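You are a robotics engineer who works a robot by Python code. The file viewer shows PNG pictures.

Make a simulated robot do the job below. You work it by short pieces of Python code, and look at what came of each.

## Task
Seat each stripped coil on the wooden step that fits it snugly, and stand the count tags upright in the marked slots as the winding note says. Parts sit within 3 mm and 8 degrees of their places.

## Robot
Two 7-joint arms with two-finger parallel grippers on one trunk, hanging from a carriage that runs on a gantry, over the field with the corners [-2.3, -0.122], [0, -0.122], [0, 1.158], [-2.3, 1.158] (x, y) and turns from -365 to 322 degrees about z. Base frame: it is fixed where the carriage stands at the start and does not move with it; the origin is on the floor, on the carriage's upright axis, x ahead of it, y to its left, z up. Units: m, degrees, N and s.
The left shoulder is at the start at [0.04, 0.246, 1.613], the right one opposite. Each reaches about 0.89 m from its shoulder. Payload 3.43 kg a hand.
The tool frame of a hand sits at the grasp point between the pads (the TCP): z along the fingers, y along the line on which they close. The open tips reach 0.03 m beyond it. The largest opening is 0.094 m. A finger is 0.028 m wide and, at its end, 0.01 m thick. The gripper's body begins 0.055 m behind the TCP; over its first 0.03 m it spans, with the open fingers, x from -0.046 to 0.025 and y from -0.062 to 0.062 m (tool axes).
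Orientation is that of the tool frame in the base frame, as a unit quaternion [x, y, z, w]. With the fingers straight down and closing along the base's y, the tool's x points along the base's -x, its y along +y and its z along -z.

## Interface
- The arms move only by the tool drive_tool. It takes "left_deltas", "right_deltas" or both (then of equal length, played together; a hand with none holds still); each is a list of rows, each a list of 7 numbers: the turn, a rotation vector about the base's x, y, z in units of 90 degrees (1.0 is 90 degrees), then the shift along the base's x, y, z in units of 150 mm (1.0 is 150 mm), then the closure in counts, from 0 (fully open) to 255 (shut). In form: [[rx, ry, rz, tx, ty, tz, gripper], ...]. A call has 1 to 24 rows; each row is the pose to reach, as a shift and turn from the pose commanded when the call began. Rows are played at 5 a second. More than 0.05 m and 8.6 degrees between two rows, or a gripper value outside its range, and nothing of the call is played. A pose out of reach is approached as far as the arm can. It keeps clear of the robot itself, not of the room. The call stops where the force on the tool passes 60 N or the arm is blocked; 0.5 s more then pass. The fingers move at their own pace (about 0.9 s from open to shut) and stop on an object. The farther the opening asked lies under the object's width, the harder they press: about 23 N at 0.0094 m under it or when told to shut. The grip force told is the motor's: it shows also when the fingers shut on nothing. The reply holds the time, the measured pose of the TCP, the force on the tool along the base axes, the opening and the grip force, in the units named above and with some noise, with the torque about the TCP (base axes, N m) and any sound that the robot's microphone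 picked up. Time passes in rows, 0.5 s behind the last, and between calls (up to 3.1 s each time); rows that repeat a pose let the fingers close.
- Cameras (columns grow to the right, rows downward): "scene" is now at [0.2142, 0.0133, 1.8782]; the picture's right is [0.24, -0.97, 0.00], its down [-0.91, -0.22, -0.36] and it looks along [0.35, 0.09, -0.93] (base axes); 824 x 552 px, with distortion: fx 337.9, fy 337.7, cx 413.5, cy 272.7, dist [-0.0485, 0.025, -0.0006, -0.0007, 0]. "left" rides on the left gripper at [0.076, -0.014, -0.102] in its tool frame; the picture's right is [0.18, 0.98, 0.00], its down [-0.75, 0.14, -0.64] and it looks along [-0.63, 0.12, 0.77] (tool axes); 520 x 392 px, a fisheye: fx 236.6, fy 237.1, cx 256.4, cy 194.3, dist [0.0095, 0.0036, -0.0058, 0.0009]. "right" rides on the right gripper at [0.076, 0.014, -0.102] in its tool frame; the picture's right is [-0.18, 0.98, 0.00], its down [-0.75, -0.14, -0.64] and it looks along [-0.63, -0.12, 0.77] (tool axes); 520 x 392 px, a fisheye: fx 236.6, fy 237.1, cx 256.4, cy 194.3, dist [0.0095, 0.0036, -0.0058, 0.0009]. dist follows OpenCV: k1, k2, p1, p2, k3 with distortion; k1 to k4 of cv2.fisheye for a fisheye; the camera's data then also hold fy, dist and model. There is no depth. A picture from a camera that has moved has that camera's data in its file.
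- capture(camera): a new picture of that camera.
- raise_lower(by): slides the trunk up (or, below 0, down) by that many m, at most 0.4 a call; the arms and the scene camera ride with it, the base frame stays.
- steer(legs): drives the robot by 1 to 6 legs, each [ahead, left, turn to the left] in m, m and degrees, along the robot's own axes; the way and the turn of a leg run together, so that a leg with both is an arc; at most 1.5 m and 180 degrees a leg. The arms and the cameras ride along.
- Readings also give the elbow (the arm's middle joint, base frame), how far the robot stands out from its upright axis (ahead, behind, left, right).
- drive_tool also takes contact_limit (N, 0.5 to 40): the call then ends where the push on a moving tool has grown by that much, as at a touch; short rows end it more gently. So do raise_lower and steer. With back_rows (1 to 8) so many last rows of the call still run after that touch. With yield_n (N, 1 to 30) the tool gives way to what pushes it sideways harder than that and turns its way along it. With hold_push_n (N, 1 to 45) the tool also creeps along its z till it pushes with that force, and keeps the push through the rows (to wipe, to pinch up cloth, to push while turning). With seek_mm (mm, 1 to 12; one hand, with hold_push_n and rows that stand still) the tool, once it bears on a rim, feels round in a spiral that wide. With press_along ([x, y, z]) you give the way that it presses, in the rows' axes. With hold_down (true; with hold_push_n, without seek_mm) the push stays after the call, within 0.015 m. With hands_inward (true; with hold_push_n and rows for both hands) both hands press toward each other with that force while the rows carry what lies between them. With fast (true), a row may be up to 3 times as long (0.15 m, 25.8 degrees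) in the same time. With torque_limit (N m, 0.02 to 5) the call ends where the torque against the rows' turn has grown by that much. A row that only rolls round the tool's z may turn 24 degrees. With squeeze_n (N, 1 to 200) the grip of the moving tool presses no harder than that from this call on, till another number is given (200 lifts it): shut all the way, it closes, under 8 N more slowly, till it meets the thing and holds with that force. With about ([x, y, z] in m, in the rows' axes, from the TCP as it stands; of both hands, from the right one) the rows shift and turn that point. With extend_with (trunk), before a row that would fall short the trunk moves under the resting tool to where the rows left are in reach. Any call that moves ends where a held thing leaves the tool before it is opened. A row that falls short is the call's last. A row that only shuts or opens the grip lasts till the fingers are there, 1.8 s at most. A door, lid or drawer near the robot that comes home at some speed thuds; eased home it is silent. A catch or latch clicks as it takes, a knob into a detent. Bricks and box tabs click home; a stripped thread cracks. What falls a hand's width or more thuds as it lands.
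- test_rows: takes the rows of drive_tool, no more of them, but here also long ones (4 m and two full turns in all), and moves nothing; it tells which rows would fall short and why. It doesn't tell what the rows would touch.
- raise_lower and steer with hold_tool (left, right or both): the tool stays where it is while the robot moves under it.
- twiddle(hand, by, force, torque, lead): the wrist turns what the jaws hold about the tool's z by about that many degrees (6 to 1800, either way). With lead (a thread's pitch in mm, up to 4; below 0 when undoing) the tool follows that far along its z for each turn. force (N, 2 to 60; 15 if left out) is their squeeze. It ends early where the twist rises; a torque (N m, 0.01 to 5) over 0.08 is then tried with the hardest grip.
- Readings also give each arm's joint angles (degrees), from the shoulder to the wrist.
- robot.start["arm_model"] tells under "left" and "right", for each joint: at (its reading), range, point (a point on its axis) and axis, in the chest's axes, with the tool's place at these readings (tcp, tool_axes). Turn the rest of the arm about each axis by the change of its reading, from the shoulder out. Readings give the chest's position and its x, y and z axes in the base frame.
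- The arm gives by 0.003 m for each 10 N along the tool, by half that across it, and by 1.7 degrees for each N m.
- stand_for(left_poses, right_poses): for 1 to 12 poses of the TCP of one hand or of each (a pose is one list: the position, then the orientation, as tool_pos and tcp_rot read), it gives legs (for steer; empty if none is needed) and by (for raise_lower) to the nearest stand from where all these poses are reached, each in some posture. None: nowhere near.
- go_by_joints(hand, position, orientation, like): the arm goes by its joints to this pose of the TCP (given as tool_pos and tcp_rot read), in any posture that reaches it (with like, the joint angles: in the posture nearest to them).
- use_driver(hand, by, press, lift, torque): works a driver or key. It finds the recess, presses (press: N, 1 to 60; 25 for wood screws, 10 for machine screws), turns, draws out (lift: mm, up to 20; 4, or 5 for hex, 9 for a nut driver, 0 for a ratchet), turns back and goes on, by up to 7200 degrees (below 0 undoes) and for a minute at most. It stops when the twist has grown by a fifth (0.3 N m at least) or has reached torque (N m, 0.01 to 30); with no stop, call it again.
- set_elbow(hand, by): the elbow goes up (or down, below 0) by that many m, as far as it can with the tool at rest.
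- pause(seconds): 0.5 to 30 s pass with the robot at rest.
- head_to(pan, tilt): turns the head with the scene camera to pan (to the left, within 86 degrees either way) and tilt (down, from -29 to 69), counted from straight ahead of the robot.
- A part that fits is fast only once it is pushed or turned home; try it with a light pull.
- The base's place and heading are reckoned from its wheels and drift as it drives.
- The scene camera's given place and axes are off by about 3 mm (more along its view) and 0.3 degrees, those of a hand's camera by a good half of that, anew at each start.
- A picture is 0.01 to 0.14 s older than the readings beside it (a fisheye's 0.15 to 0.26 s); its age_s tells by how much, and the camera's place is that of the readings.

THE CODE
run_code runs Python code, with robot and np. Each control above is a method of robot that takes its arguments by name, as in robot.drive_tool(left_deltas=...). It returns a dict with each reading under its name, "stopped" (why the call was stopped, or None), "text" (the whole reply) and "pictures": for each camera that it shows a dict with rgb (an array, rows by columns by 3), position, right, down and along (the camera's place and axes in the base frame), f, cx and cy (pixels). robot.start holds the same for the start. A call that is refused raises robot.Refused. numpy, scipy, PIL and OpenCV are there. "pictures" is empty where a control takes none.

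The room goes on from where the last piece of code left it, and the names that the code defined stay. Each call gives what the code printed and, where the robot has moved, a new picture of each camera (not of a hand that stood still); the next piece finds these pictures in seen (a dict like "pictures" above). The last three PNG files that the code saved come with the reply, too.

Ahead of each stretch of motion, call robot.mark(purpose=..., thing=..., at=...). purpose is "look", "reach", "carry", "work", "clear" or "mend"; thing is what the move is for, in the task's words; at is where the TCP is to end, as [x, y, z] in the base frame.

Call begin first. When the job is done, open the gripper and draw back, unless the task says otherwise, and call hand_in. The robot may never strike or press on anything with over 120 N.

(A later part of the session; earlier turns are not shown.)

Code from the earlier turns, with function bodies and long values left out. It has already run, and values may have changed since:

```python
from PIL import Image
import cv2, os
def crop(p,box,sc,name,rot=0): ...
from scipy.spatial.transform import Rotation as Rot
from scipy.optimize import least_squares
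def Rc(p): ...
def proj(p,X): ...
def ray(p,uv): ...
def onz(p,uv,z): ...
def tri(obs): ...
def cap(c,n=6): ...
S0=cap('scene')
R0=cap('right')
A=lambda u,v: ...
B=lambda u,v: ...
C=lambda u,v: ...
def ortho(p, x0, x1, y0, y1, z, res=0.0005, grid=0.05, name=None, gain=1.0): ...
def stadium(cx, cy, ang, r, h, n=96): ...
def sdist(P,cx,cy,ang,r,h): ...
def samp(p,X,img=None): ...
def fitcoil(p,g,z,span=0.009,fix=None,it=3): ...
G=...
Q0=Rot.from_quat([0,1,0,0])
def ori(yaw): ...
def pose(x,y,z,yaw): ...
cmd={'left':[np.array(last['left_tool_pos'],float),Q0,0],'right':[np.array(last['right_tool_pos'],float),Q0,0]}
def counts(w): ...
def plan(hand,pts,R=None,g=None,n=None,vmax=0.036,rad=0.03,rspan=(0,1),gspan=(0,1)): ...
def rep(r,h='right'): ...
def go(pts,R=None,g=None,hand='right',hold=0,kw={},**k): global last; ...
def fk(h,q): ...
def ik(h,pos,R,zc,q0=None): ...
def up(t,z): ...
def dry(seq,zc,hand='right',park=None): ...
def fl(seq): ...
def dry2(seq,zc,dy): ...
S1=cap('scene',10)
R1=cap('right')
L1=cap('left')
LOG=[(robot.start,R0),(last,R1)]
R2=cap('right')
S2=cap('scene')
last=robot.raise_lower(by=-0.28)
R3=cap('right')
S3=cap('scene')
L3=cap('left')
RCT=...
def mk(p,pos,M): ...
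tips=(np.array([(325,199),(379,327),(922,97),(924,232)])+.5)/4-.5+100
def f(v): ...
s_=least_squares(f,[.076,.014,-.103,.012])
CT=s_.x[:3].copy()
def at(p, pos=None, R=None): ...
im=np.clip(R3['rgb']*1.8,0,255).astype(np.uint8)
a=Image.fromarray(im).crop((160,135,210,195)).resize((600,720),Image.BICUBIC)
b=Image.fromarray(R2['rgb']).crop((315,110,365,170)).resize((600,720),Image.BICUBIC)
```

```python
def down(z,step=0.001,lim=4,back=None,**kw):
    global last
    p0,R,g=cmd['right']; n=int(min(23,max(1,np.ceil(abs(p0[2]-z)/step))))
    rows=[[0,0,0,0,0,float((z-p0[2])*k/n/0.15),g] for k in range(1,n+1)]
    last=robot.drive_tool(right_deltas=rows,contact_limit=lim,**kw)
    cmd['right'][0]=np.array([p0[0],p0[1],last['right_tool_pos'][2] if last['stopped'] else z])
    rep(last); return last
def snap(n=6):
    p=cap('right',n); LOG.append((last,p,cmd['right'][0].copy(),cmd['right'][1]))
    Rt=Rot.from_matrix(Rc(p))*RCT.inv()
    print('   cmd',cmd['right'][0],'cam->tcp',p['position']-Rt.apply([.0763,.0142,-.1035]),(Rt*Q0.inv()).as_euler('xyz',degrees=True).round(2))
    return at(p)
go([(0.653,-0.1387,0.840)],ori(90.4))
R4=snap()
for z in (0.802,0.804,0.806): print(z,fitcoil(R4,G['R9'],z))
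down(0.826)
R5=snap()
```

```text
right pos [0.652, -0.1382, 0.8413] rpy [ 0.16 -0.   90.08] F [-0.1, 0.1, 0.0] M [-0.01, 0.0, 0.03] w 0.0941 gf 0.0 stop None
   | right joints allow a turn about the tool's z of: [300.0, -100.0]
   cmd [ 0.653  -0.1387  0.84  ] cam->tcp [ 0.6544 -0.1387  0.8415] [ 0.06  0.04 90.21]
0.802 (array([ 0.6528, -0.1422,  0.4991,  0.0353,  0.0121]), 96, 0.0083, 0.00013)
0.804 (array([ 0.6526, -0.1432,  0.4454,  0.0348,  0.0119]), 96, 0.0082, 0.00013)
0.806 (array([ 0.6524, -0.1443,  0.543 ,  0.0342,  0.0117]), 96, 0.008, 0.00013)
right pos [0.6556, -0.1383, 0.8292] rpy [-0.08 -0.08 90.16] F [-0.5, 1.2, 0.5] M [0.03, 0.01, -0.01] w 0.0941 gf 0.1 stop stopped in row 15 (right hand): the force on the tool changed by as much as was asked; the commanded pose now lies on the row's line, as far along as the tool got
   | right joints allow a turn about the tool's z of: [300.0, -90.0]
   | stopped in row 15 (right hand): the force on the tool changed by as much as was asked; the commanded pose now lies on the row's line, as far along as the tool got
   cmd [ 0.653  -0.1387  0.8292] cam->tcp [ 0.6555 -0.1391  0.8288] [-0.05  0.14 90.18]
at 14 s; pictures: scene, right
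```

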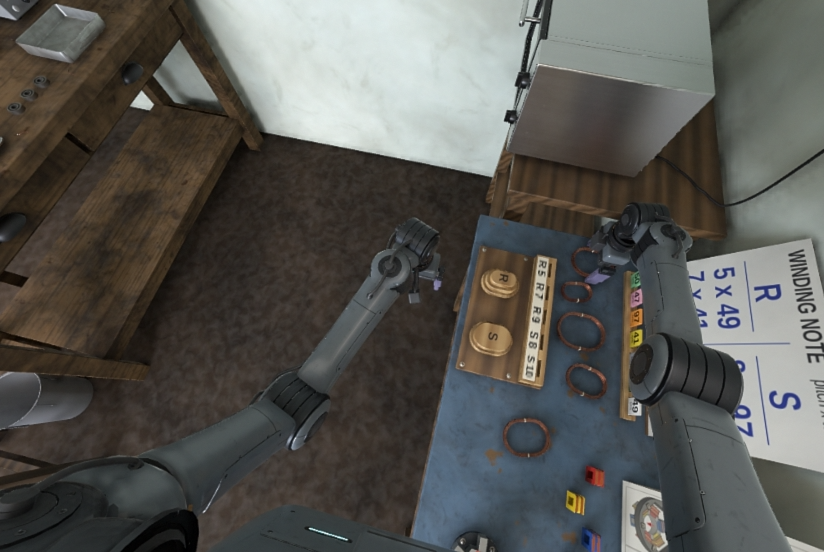

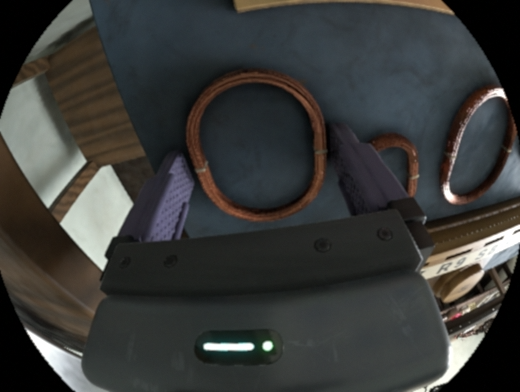

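```python
R6=snap()
for p in (R5,R6,at(seen['right'])):
    print(p['age_s'],fitcoil(p,G['R9'],0.8035))
crop(np.clip(R6['rgb']*1.7,0,255).astype(np.uint8),(120,40,420,260),4,'a.png')
```

```text
cmd [ 0.653  -0.1387  0.8292] cam->tcp [ 0.6555 -0.1391  0.8288] [-0.05  0.14 90.18]
0.217 (array([ 0.6522, -0.1379,  0.537 ,  0.0373,  0.0129]), 81, 0.009, 0.00015)
0.217 (array([ 0.6522, -0.1379,  0.5216,  0.0373,  0.0129]), 81, 0.009, 0.00019)
0.217 (array([ 0.6522, -0.1379,  0.467 ,  0.0373,  0.0129]), 81, 0.009, 0.00017)
at 14 s; pictures: a.png
```

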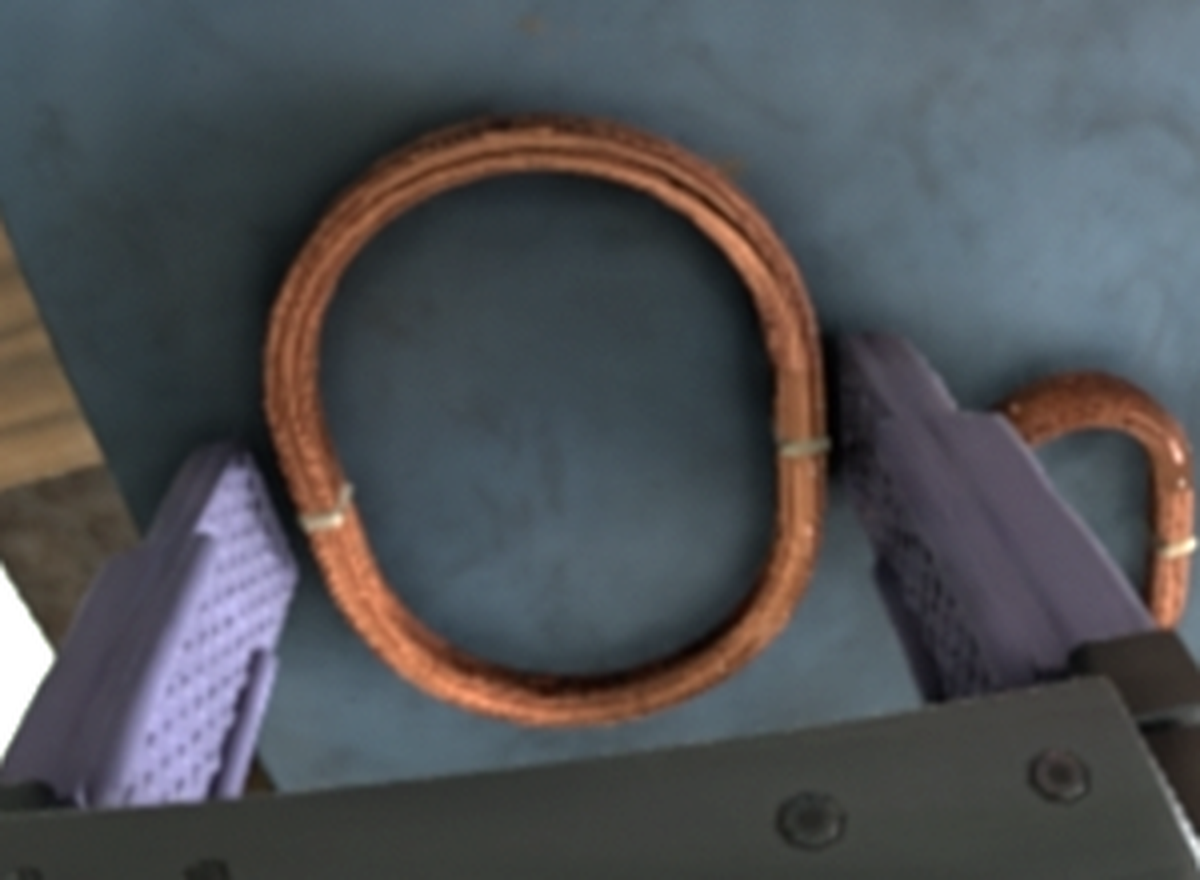

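```python
def plan(hand,pts,R=None,g=None,n=None,vmax=0.042,rad=0.03,rspan=(0,1),gspan=(0,1)):
    p0,R0_,g0=cmd[hand]; R=R0_ if R is None else R; g=g0 if g is None else g
    W=[p0]+[np.array(q,float) for q in pts]; D=[W[0]]
    for i in range(1,len(W)-1):
        a,b,c=W[i-1],W[i],W[i+1]; la,lc=np.linalg.norm(a-b),np.linalg.norm(c-b)
        s_=b+(a-b)/la*min(rad,la*.5); e=b+(c-b)/lc*min(rad,lc*.5)
        for t in np.linspace(0,1,12): D.append((1-t)**2*s_+2*t*(1-t)*b+t*t*e)
    D.append(W[-1]); D=np.array(D); L=np.r_[0,np.cumsum(np.linalg.norm(np.diff(D,axis=0),axis=1))]
    rv=(R*R0_.inv()).as_rotvec(degrees=True)
    if n is None: n=int(min(24,max(2,np.ceil((L[-1]*10/0.001)**(1/3)),np.ceil(L[-1]*1.875/vmax),np.ceil(np.linalg.norm(rv)*1.875/8.3/(rspan[1]-rspan[0])))))
    rows=[]
    for k in range(1,n+1):
        t=k/n; u=10*t**3-15*t**4+6*t**5
        p=np.array([np.interp(u*L[-1],L,D[:,j]) for j in range(3)])
        ur=np.clip((u-rspan[0])/(rspan[1]-rspan[0]),0,1); ug=np.clip((u-gspan[0])/(gspan[1]-gspan[0]),0,1)
        rows.append([*map(float,rv*ur/90),*map(float,(p-p0)/0.15),float(np.clip(g0+(g-g0)*ug,0,255))])
    return rows,[W[-1],R,g]
def grip(g,dz=0,**kw):
    global last
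    last=robot.drive_tool(right_deltas=[[0,0,0,0,0,dz/0.15,g]],**kw)
    cmd['right'][0]=cmd['right'][0]+[0,0,dz]; cmd['right'][2]=g; rep(last); return last
grip(255,dz=0.0007,squeeze_n=12)
R7=snap()
crop(np.clip(R7['rgb']*1.7,0,255).astype(np.uint8),(120,40,420,260),4,'a.png')
if 0.075<last['right_width']<0.086:
    robot.mark(purpose='carry',thing='stripped coil for step R9',at=[0.535,0.089,0.842])
    p=cmd['right'][0]; way=[(p[0],p[1],0.905),(0.535,0.088,0.897)]
    t=robot.test_rows(right_deltas=plan('right',way,ori(90.3))[0])['text']; print(t)
    if 'every row' in t:
        go(way,ori(90.3)); R8=snap()
```

```text
right pos [0.6538, -0.1392, 0.8296] rpy [ 0.    0.   90.57] F [-0.2, -0.3, -0.3] M [0.03, -0.01, 0.0] w 0.0822 gf 7.8 stop None
   | right joints allow a turn about the tool's z of: [300.0, -100.0]
   cmd [ 0.653  -0.1387  0.8299] cam->tcp [ 0.654  -0.1397  0.8297] [ 0.04  0.03 90.6 ]
every row is in reach
right pos [0.5348, 0.088, 0.8993] rpy [ 0.    0.   90.57] F [0.1, 0.1, -1.6] M [-0.01, -0.01, -0.01] w 0.0821 gf 11.4 stop None
   | right joints allow a turn about the tool's z of: [40.0, -80.0]
   cmd [0.535 0.088 0.897] cam->tcp [0.5366 0.0896 0.8963] [ 0.04  0.1  90.49]
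at 19 s; pictures: scene, right, a.png
```

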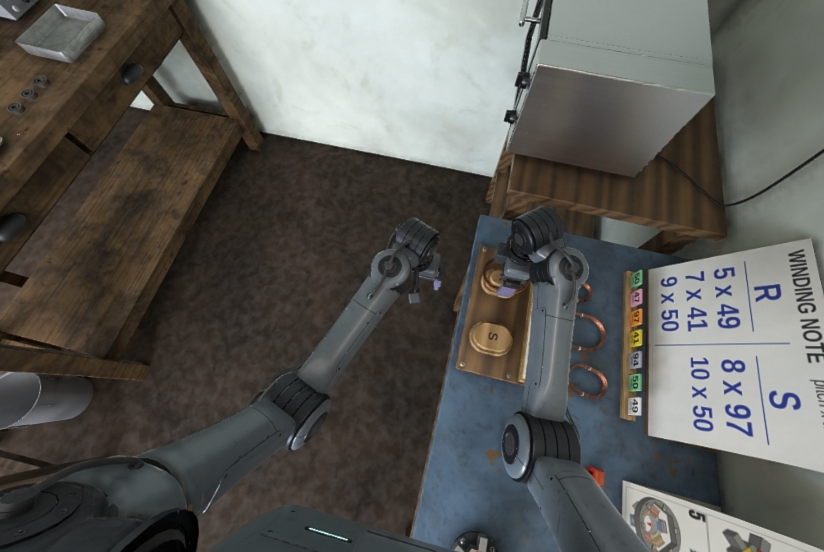

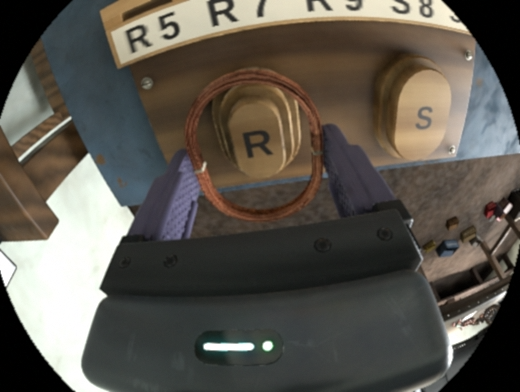

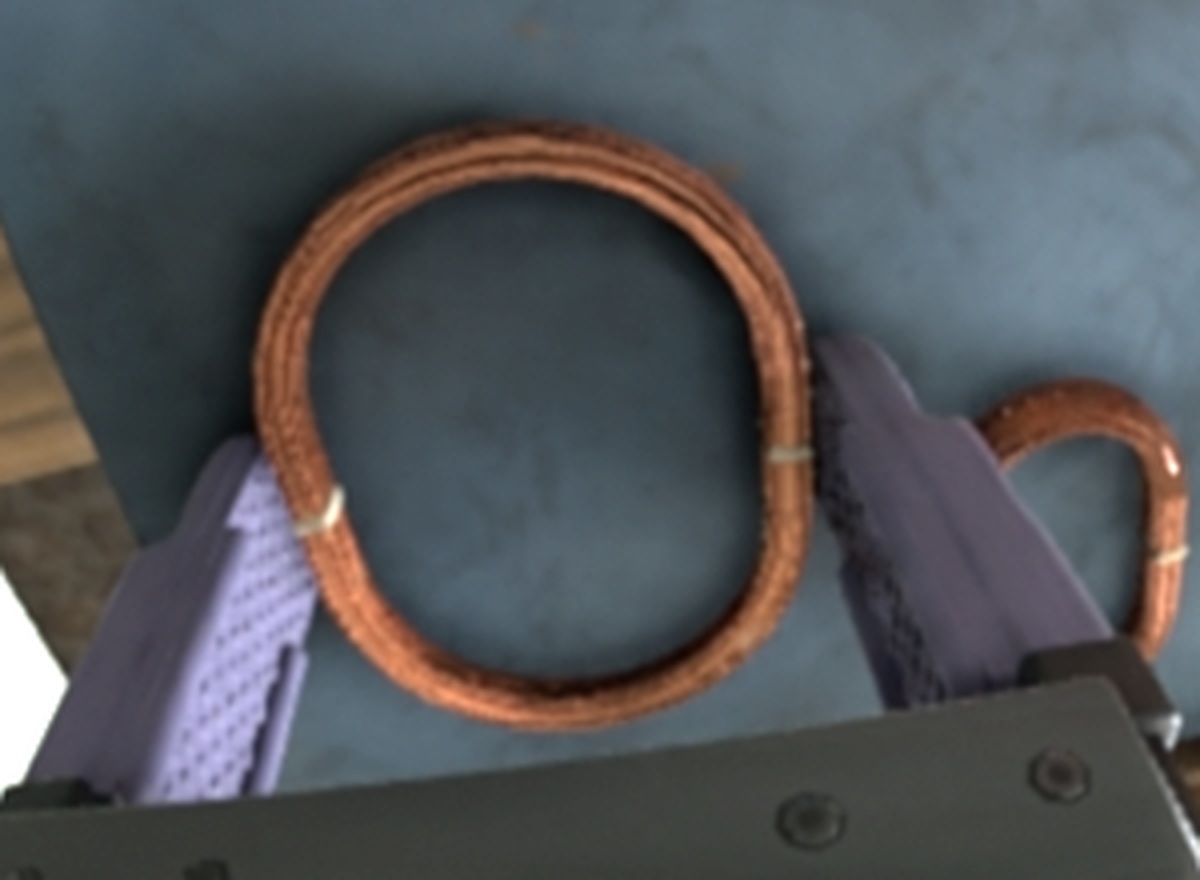

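```python
L8=cap('left'); S8=cap('scene')
crop(R8,(170,55,350,235),6,'a.png')
ortho(R8,0.48,0.59,0.02,0.15,0.856,res=0.00013,grid=0.01,name='b.png',gain=1.3)
crop(L8,(0,100,130,260),6,'c.png');
R1c=at(R1,np.array([0.4755,-0.1536,1.1427]),ori(0.3)); R2c=at(R2,np.array([0.653,-0.139,1.185]),ori(90.1)); R3c=at(R3,np.array([0.653,-0.139,0.905]),ori(90.1))
D2=lambda u,v:(160+(u+.5)/4-.5,(v+.5)/4-.5)
D1=lambda u,v:(60+(1259-u+.5)/3-.5,(689-v+.5)/3-.5)
print('R',tri([(R8,(257.5,143)),(R1c,D1(259,402)),(R2c,D2(672,660))]))
print('S',tri([(R8,(423.3,118)),(R1c,D1(270,631)),(R2c,D2(888,614))]))
print('screw',tri([(R8,(146.5,83.5)),(R1c,D1(366,303)),(R2c,D2(508,561))]))
```

```text
R (array([0.5345, 0.0859, 0.8575]), array([-0.3666, -0.2299,  0.5826, -0.6519,  0.3646,  0.3336]))
S (array([0.3966, 0.0894, 0.8375]), array([ 0.1261, -0.7348,  0.6423, -0.6375, -1.1218,  1.364 ]))
screw (array([0.6179, 0.0349, 0.8102]), array([-0.454 , -0.2267,  1.007 , -1.3437, -0.523 , -0.1303]))
at 19 s; pictures: a.png, b.png, c.png
```

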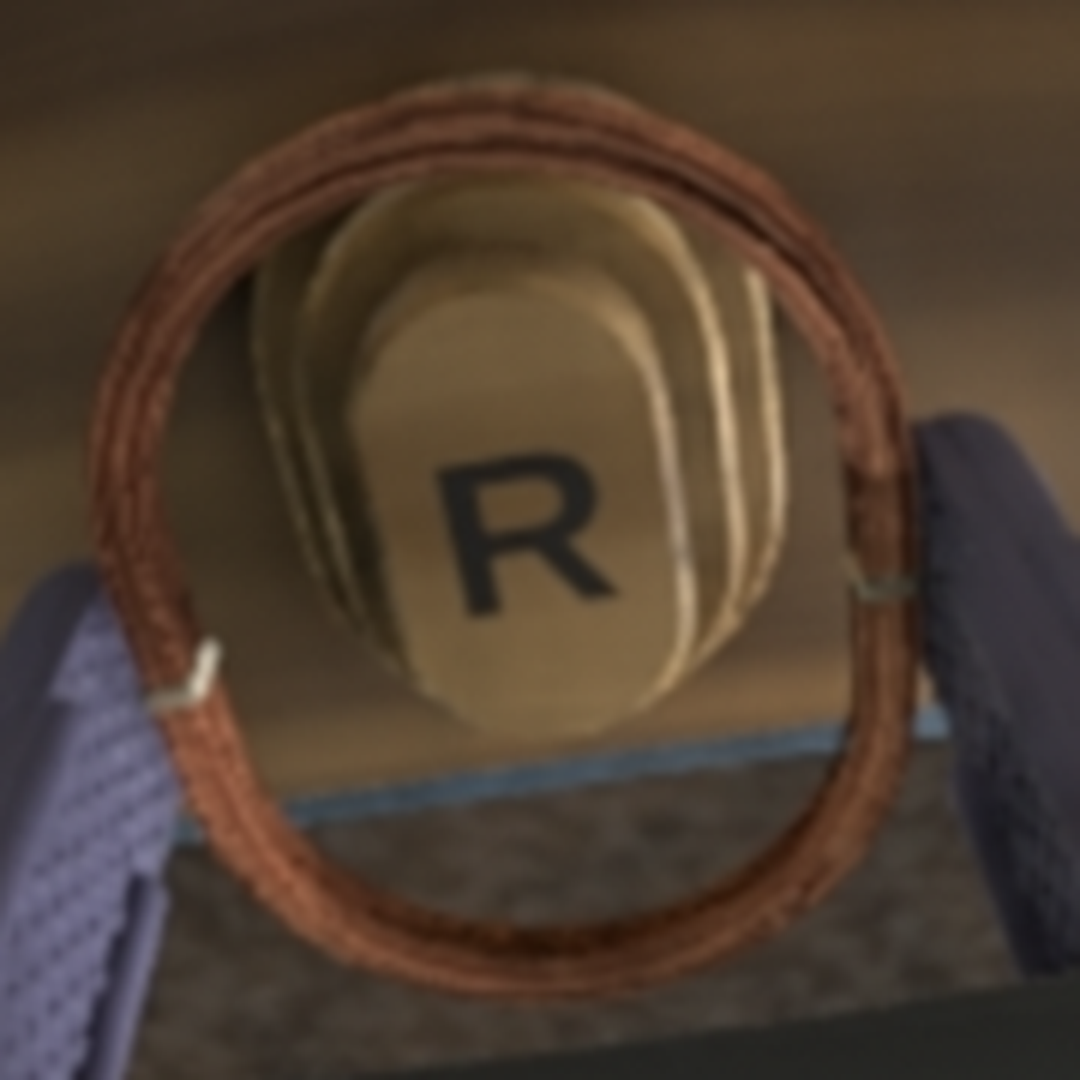

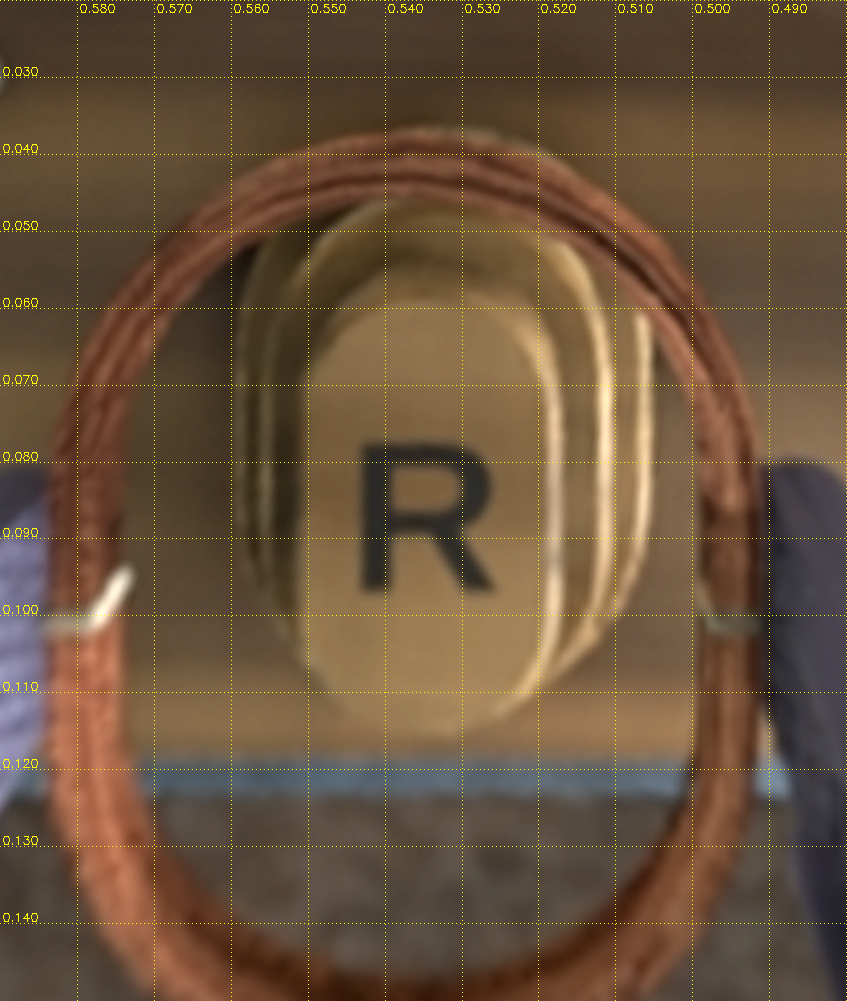

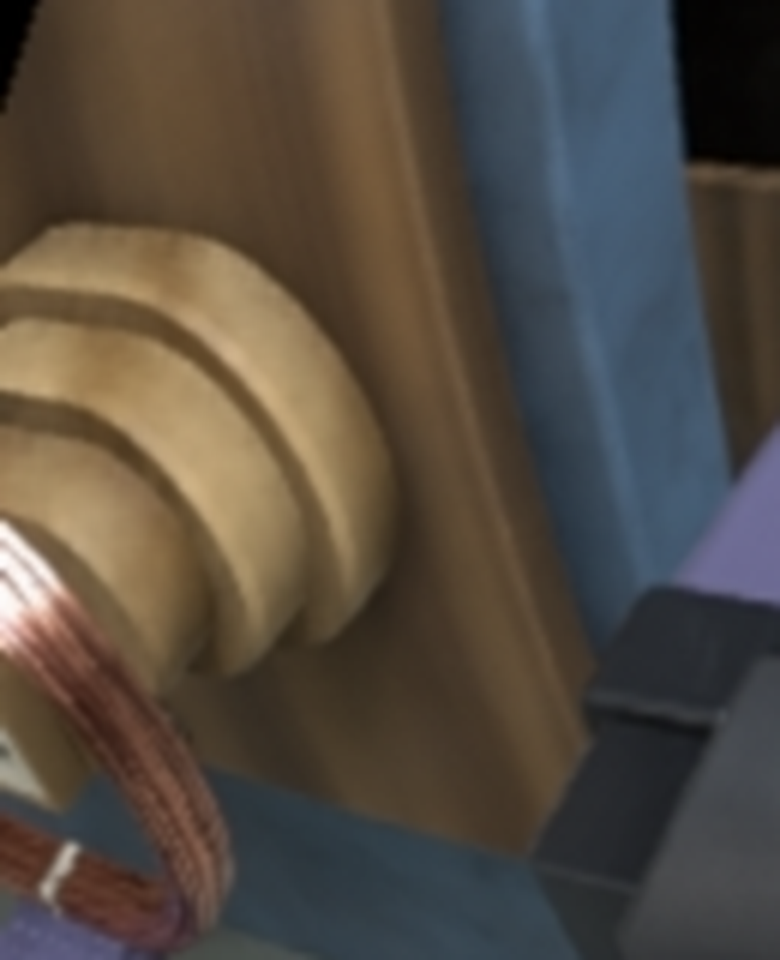

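```python
g7=fitcoil(R7,G['R9'],0.8035); print(g7)
go([(0.535,0.0862,0.861)],ori(90.3)); R9=snap(); L9=cap('left')
crop(R9,(165,50,355,240),6,'a.png')
ortho(R9,0.48,0.59,0.02,0.15,0.856,res=0.00013,grid=0.01,name='b.png',gain=1.3)
crop(L9,(0,100,130,260),6,'c.png');
```

```text
(array([ 0.6542, -0.137 ,  0.3424,  0.0375,  0.013 ]), 69, 0.0084, 0.00011)
right pos [0.5364, 0.0859, 0.8601] rpy [ 0.16 -0.   90.57] F [0.4, 1.7, -1.6] M [0.03, -0.01, 0.01] w 0.0821 gf 10.8 stop None
   | right joints allow a turn about the tool's z of: [310.0, -160.0]
   cmd [0.535  0.0862 0.861 ] cam->tcp [0.5372 0.0864 0.8595] [-0.03  0.08 90.45]
at 20 s; pictures: scene, right, a.png, b.png, c.png
```

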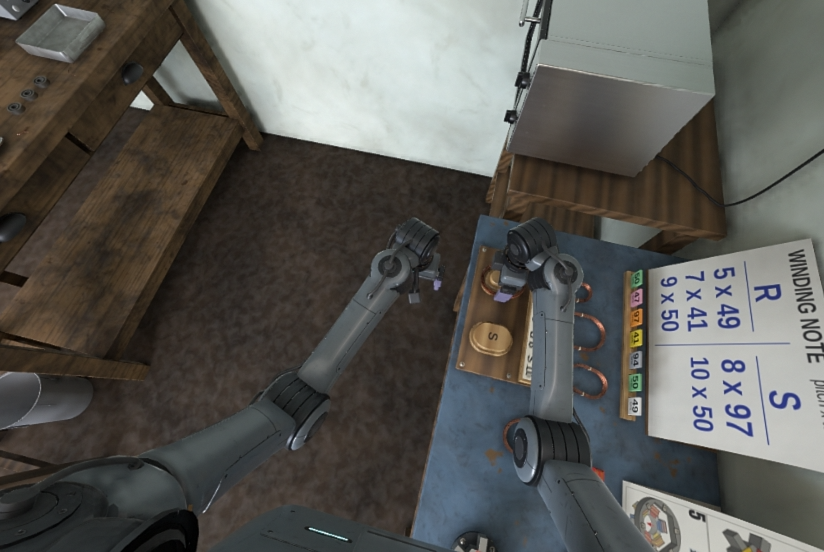

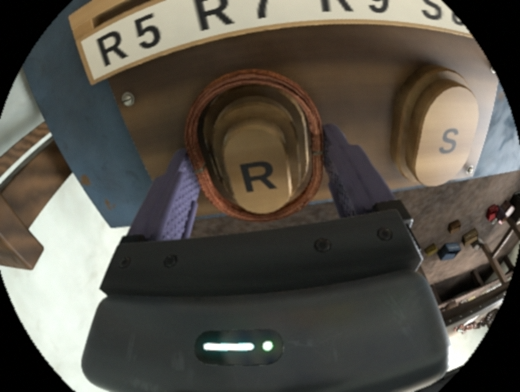

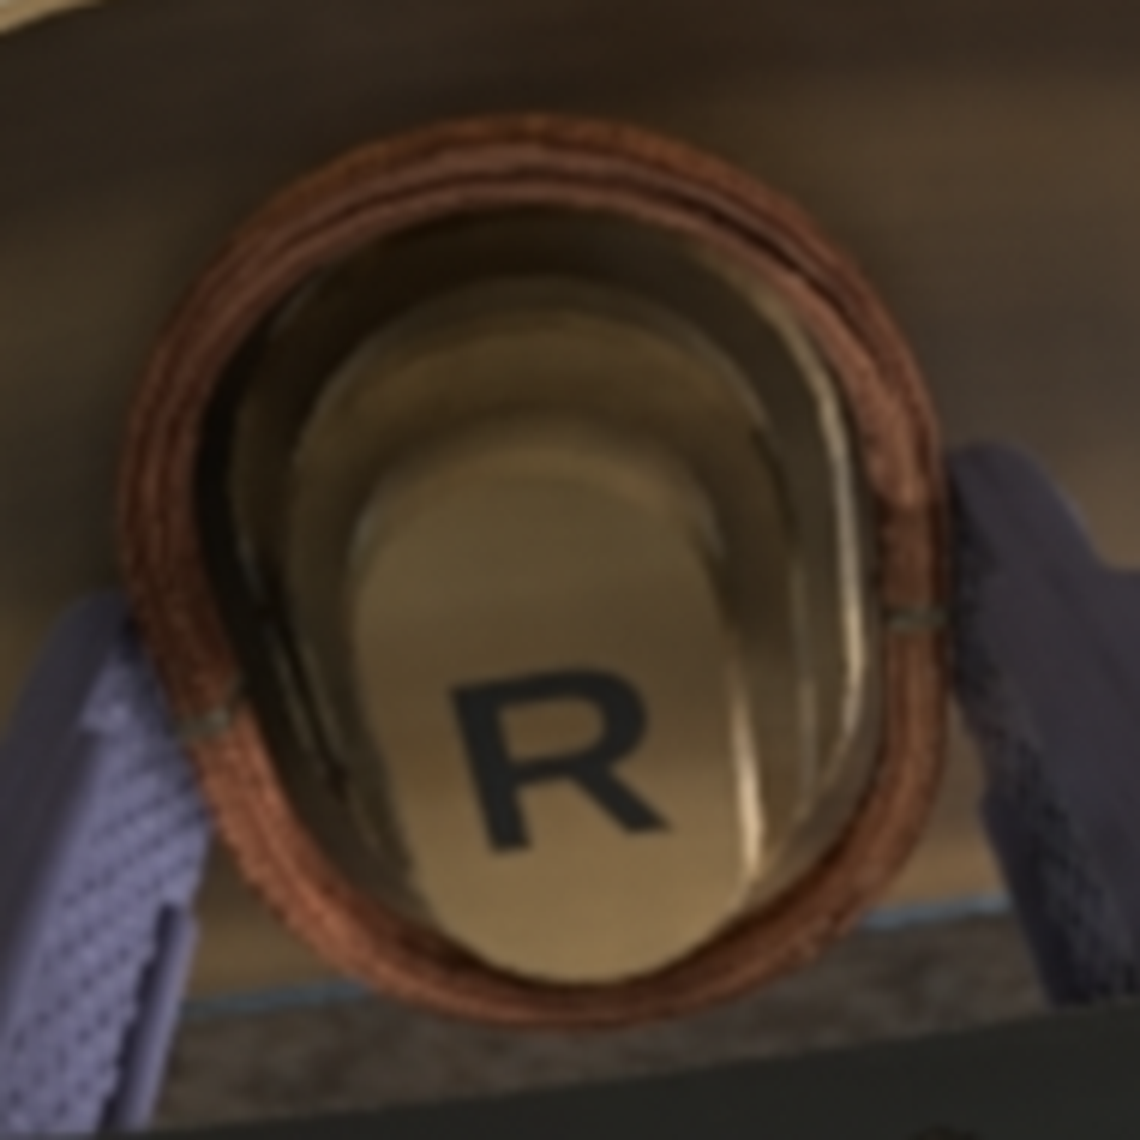

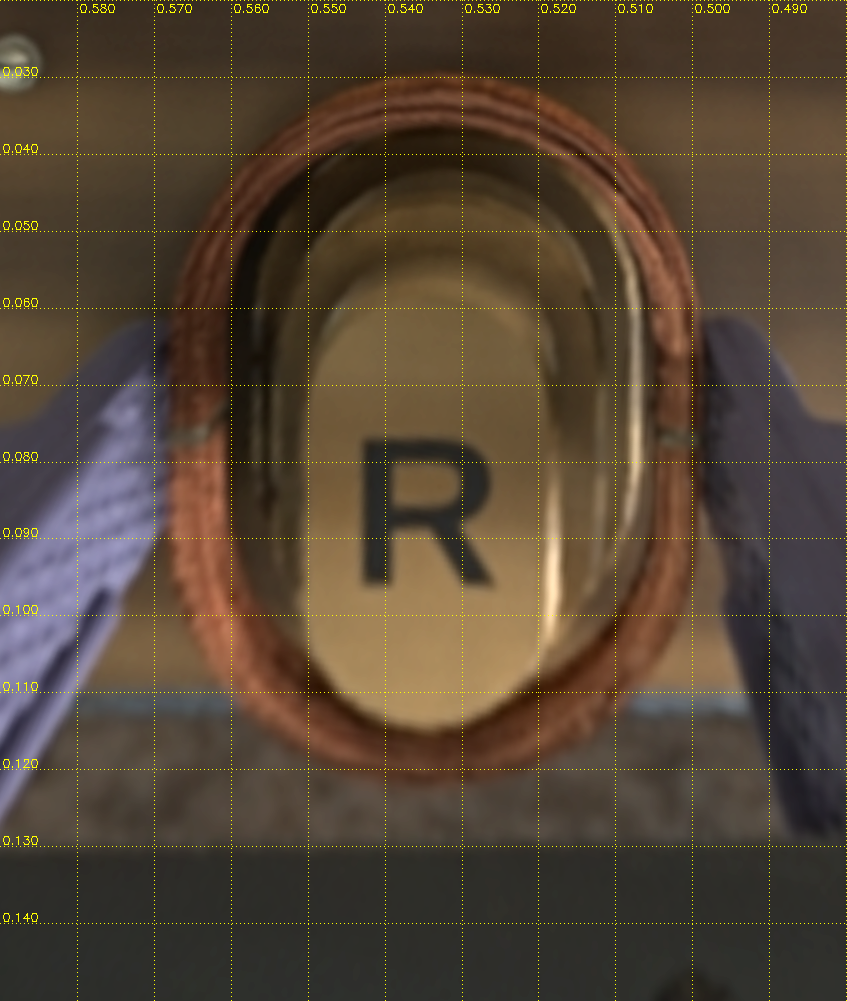

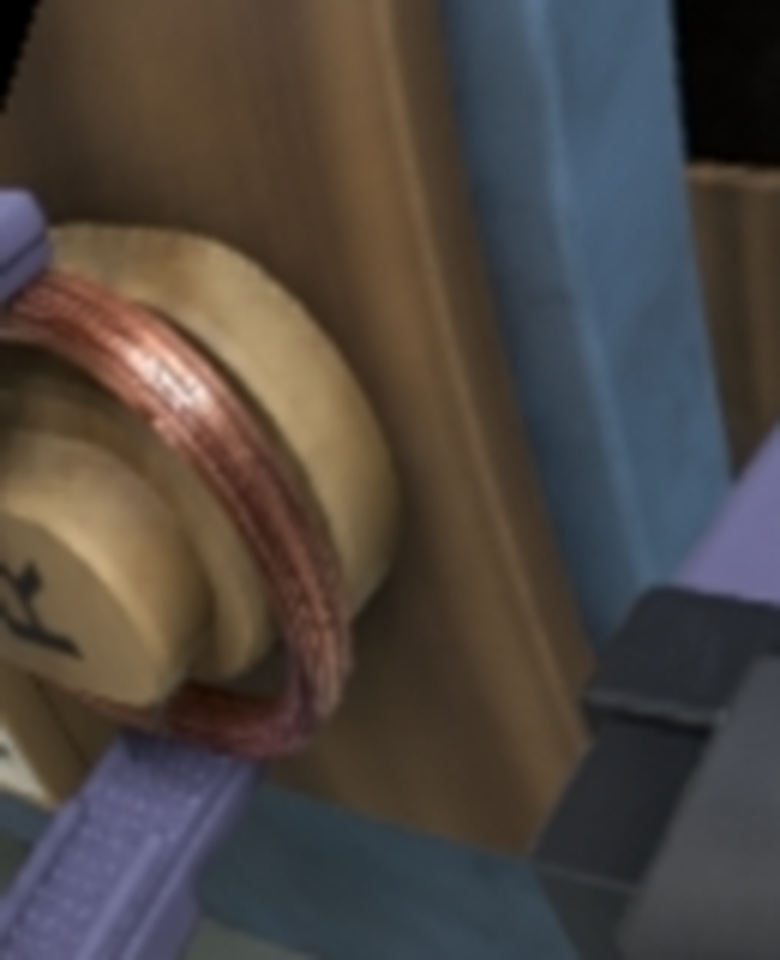

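```python
def down(z,step=0.001,lim=4,xy=None,fast_to=None,**kw):
    global last
    p0,R,g=cmd['right']; zs=[]; zz=p0[2]
    if fast_to is not None:
        n=int(np.ceil((zz-fast_to)/0.004)); zs+=list(np.linspace(zz,fast_to,n+1)[1:]); zz=fast_to
    n=int(min(24-len(zs),max(1,np.ceil(abs(zz-z)/step-1e-6)))); zs+=list(np.linspace(zz,z,n+1)[1:])
    d=np.zeros(2) if xy is None else np.array(xy)-p0[:2]
    rows=[[0,0,0,float(d[0]/0.15),float(d[1]/0.15),float((q-p0[2])/0.15),g] for q in zs]
    last=robot.drive_tool(right_deltas=rows,contact_limit=lim,**kw)
    cmd['right'][0]=np.array([p0[0]+d[0],p0[1]+d[1],z])
    if last['stopped']:
        p=robot.capture(camera='right')['pictures']['right']
        cmd['right'][0][2]=(last['right_tool_pos'][2]+p['position'][2]-0.103)/2; print('   rows z',np.round(zs,4))
    rep(last); return last
down(0.836,lim=5,xy=(0.5345,0.0856),fast_to=0.855,step=0.0012)
R10=snap(); L10=cap('left')
crop(R10,(165,50,355,240),6,'a.png')
crop(L10,(0,100,130,260),6,'c.png');
```

```text
rows z [0.858  0.855  0.8538 0.8526 0.8514 0.8502 0.8491 0.8479 0.8467 0.8455 0.8443 0.8431 0.8419 0.8408 0.8396 0.8384 0.8372 0.836 ]
right pos [0.5361, 0.0867, 0.8501] rpy [ 0.24 -0.41 90.49] F [-0.4, 0.9, -0.4] M [0.02, 0.03, 0.02] w 0.0821 gf 11.2 stop stopped in row 9 (right hand): the force on the tool changed by as much as was asked; the commanded pose now lies on the row's line, as far along as the tool got
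   | right joints allow a turn about the tool's z of: [320.0, -160.0]
   | stopped in row 9 (right hand): the force on the tool changed by as much as was asked; the commanded pose now lies on the row's line, as far along as the tool got
   cmd [0.5345 0.0856 0.8499] cam->tcp [0.5362 0.086  0.8498] [ 0.2  -0.4  90.54]
at 23 s; pictures: scene, right, a.png, c.png
```

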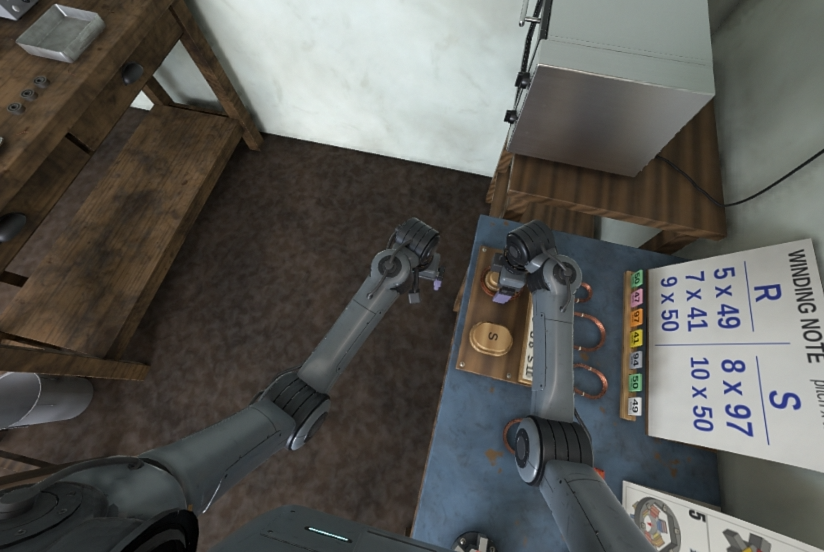

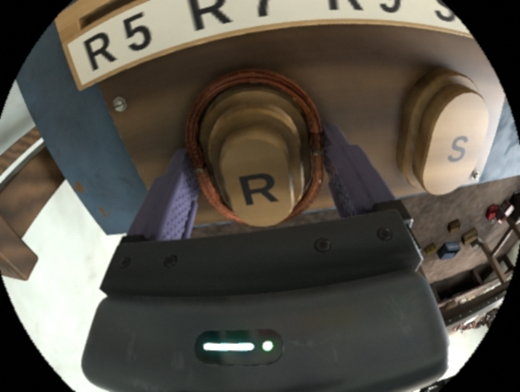

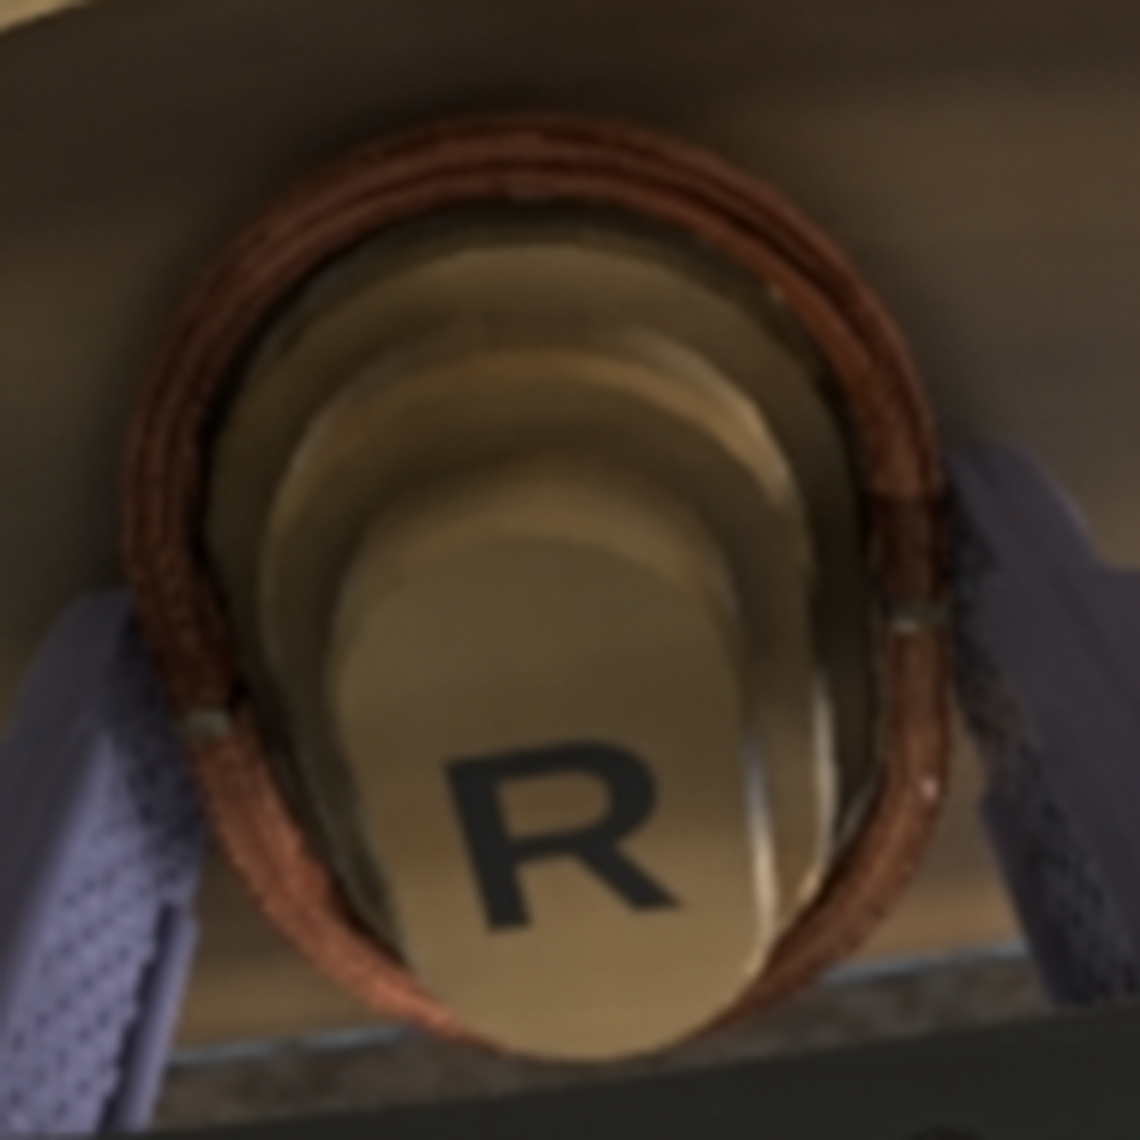

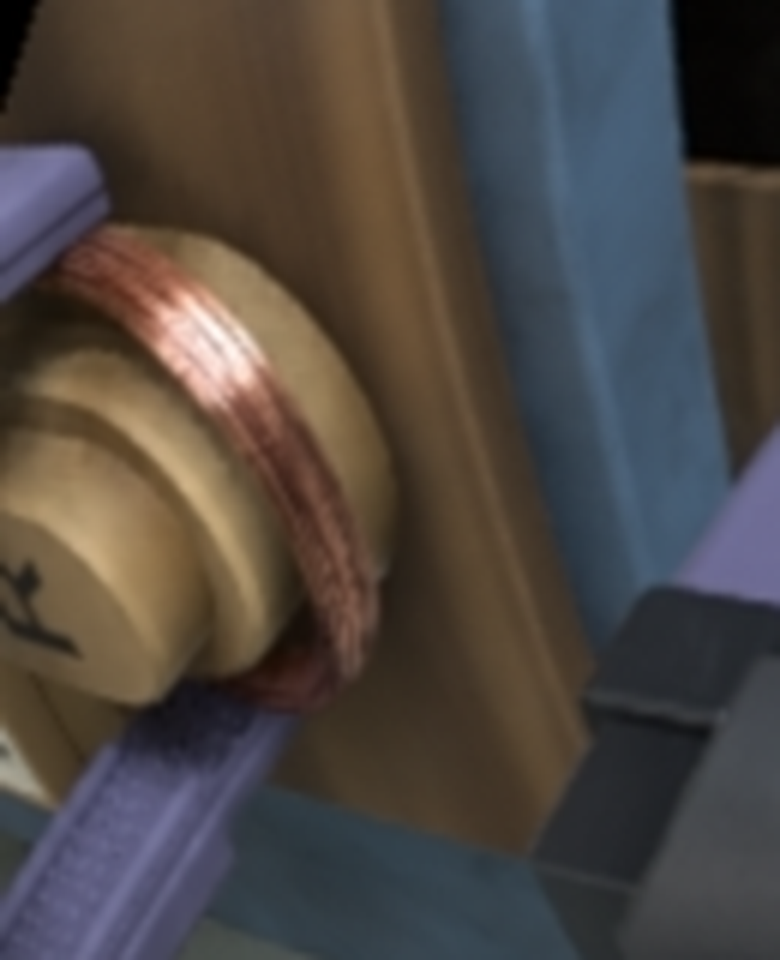

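```python
def over(p,box,sc,curves,name,gain=1.0):
    im=Image.fromarray(np.clip(p['rgb']*gain,0,255).astype(np.uint8)).crop(box); im=np.array(im.resize((int(im.width*sc),int(im.height*sc)),Image.BICUBIC))
    for X,col in curves:
        uv=(proj(p,X)-box[:2]+.5)*sc-.5
        for u,v in uv.reshape(-1,2):
            if abs(u)<5000 and abs(v)<5000: cv2.circle(im,(int(round(u)),int(round(v))),1,col,-1)
    if name: Image.fromarray(im).save(name)
    return im
def st3(cx,cy,ang,r,h,z,n=96):
    P,_=stadium(cx,cy,ang,r,h,n); return np.c_[P,np.full(len(P),z)]
a=ortho(R10,0.485,0.585,0.025,0.15,0.8235,res=0.00013,grid=0.01,gain=2)
b=ortho(R10,0.485,0.585,0.025,0.15,0.855,res=0.00013,grid=0.01,gain=2)
Image.fromarray(np.hstack([a,b])).save('a.png')
a=ortho(R9,0.485,0.585,0.025,0.15,0.8346,res=0.00013,grid=0.01,gain=2)
b=ortho(R9,0.485,0.585,0.025,0.15,0.824,res=0.00013,grid=0.01,gain=2)
Image.fromarray(np.hstack([a,b])).save('b.png')
ortho(R8,0.30,0.65,-0.03,0.17,0.823,res=0.00025,grid=0.02,gain=1.5,name='c.png');
```

```text
at 23 s; pictures: a.png, b.png, c.png
```

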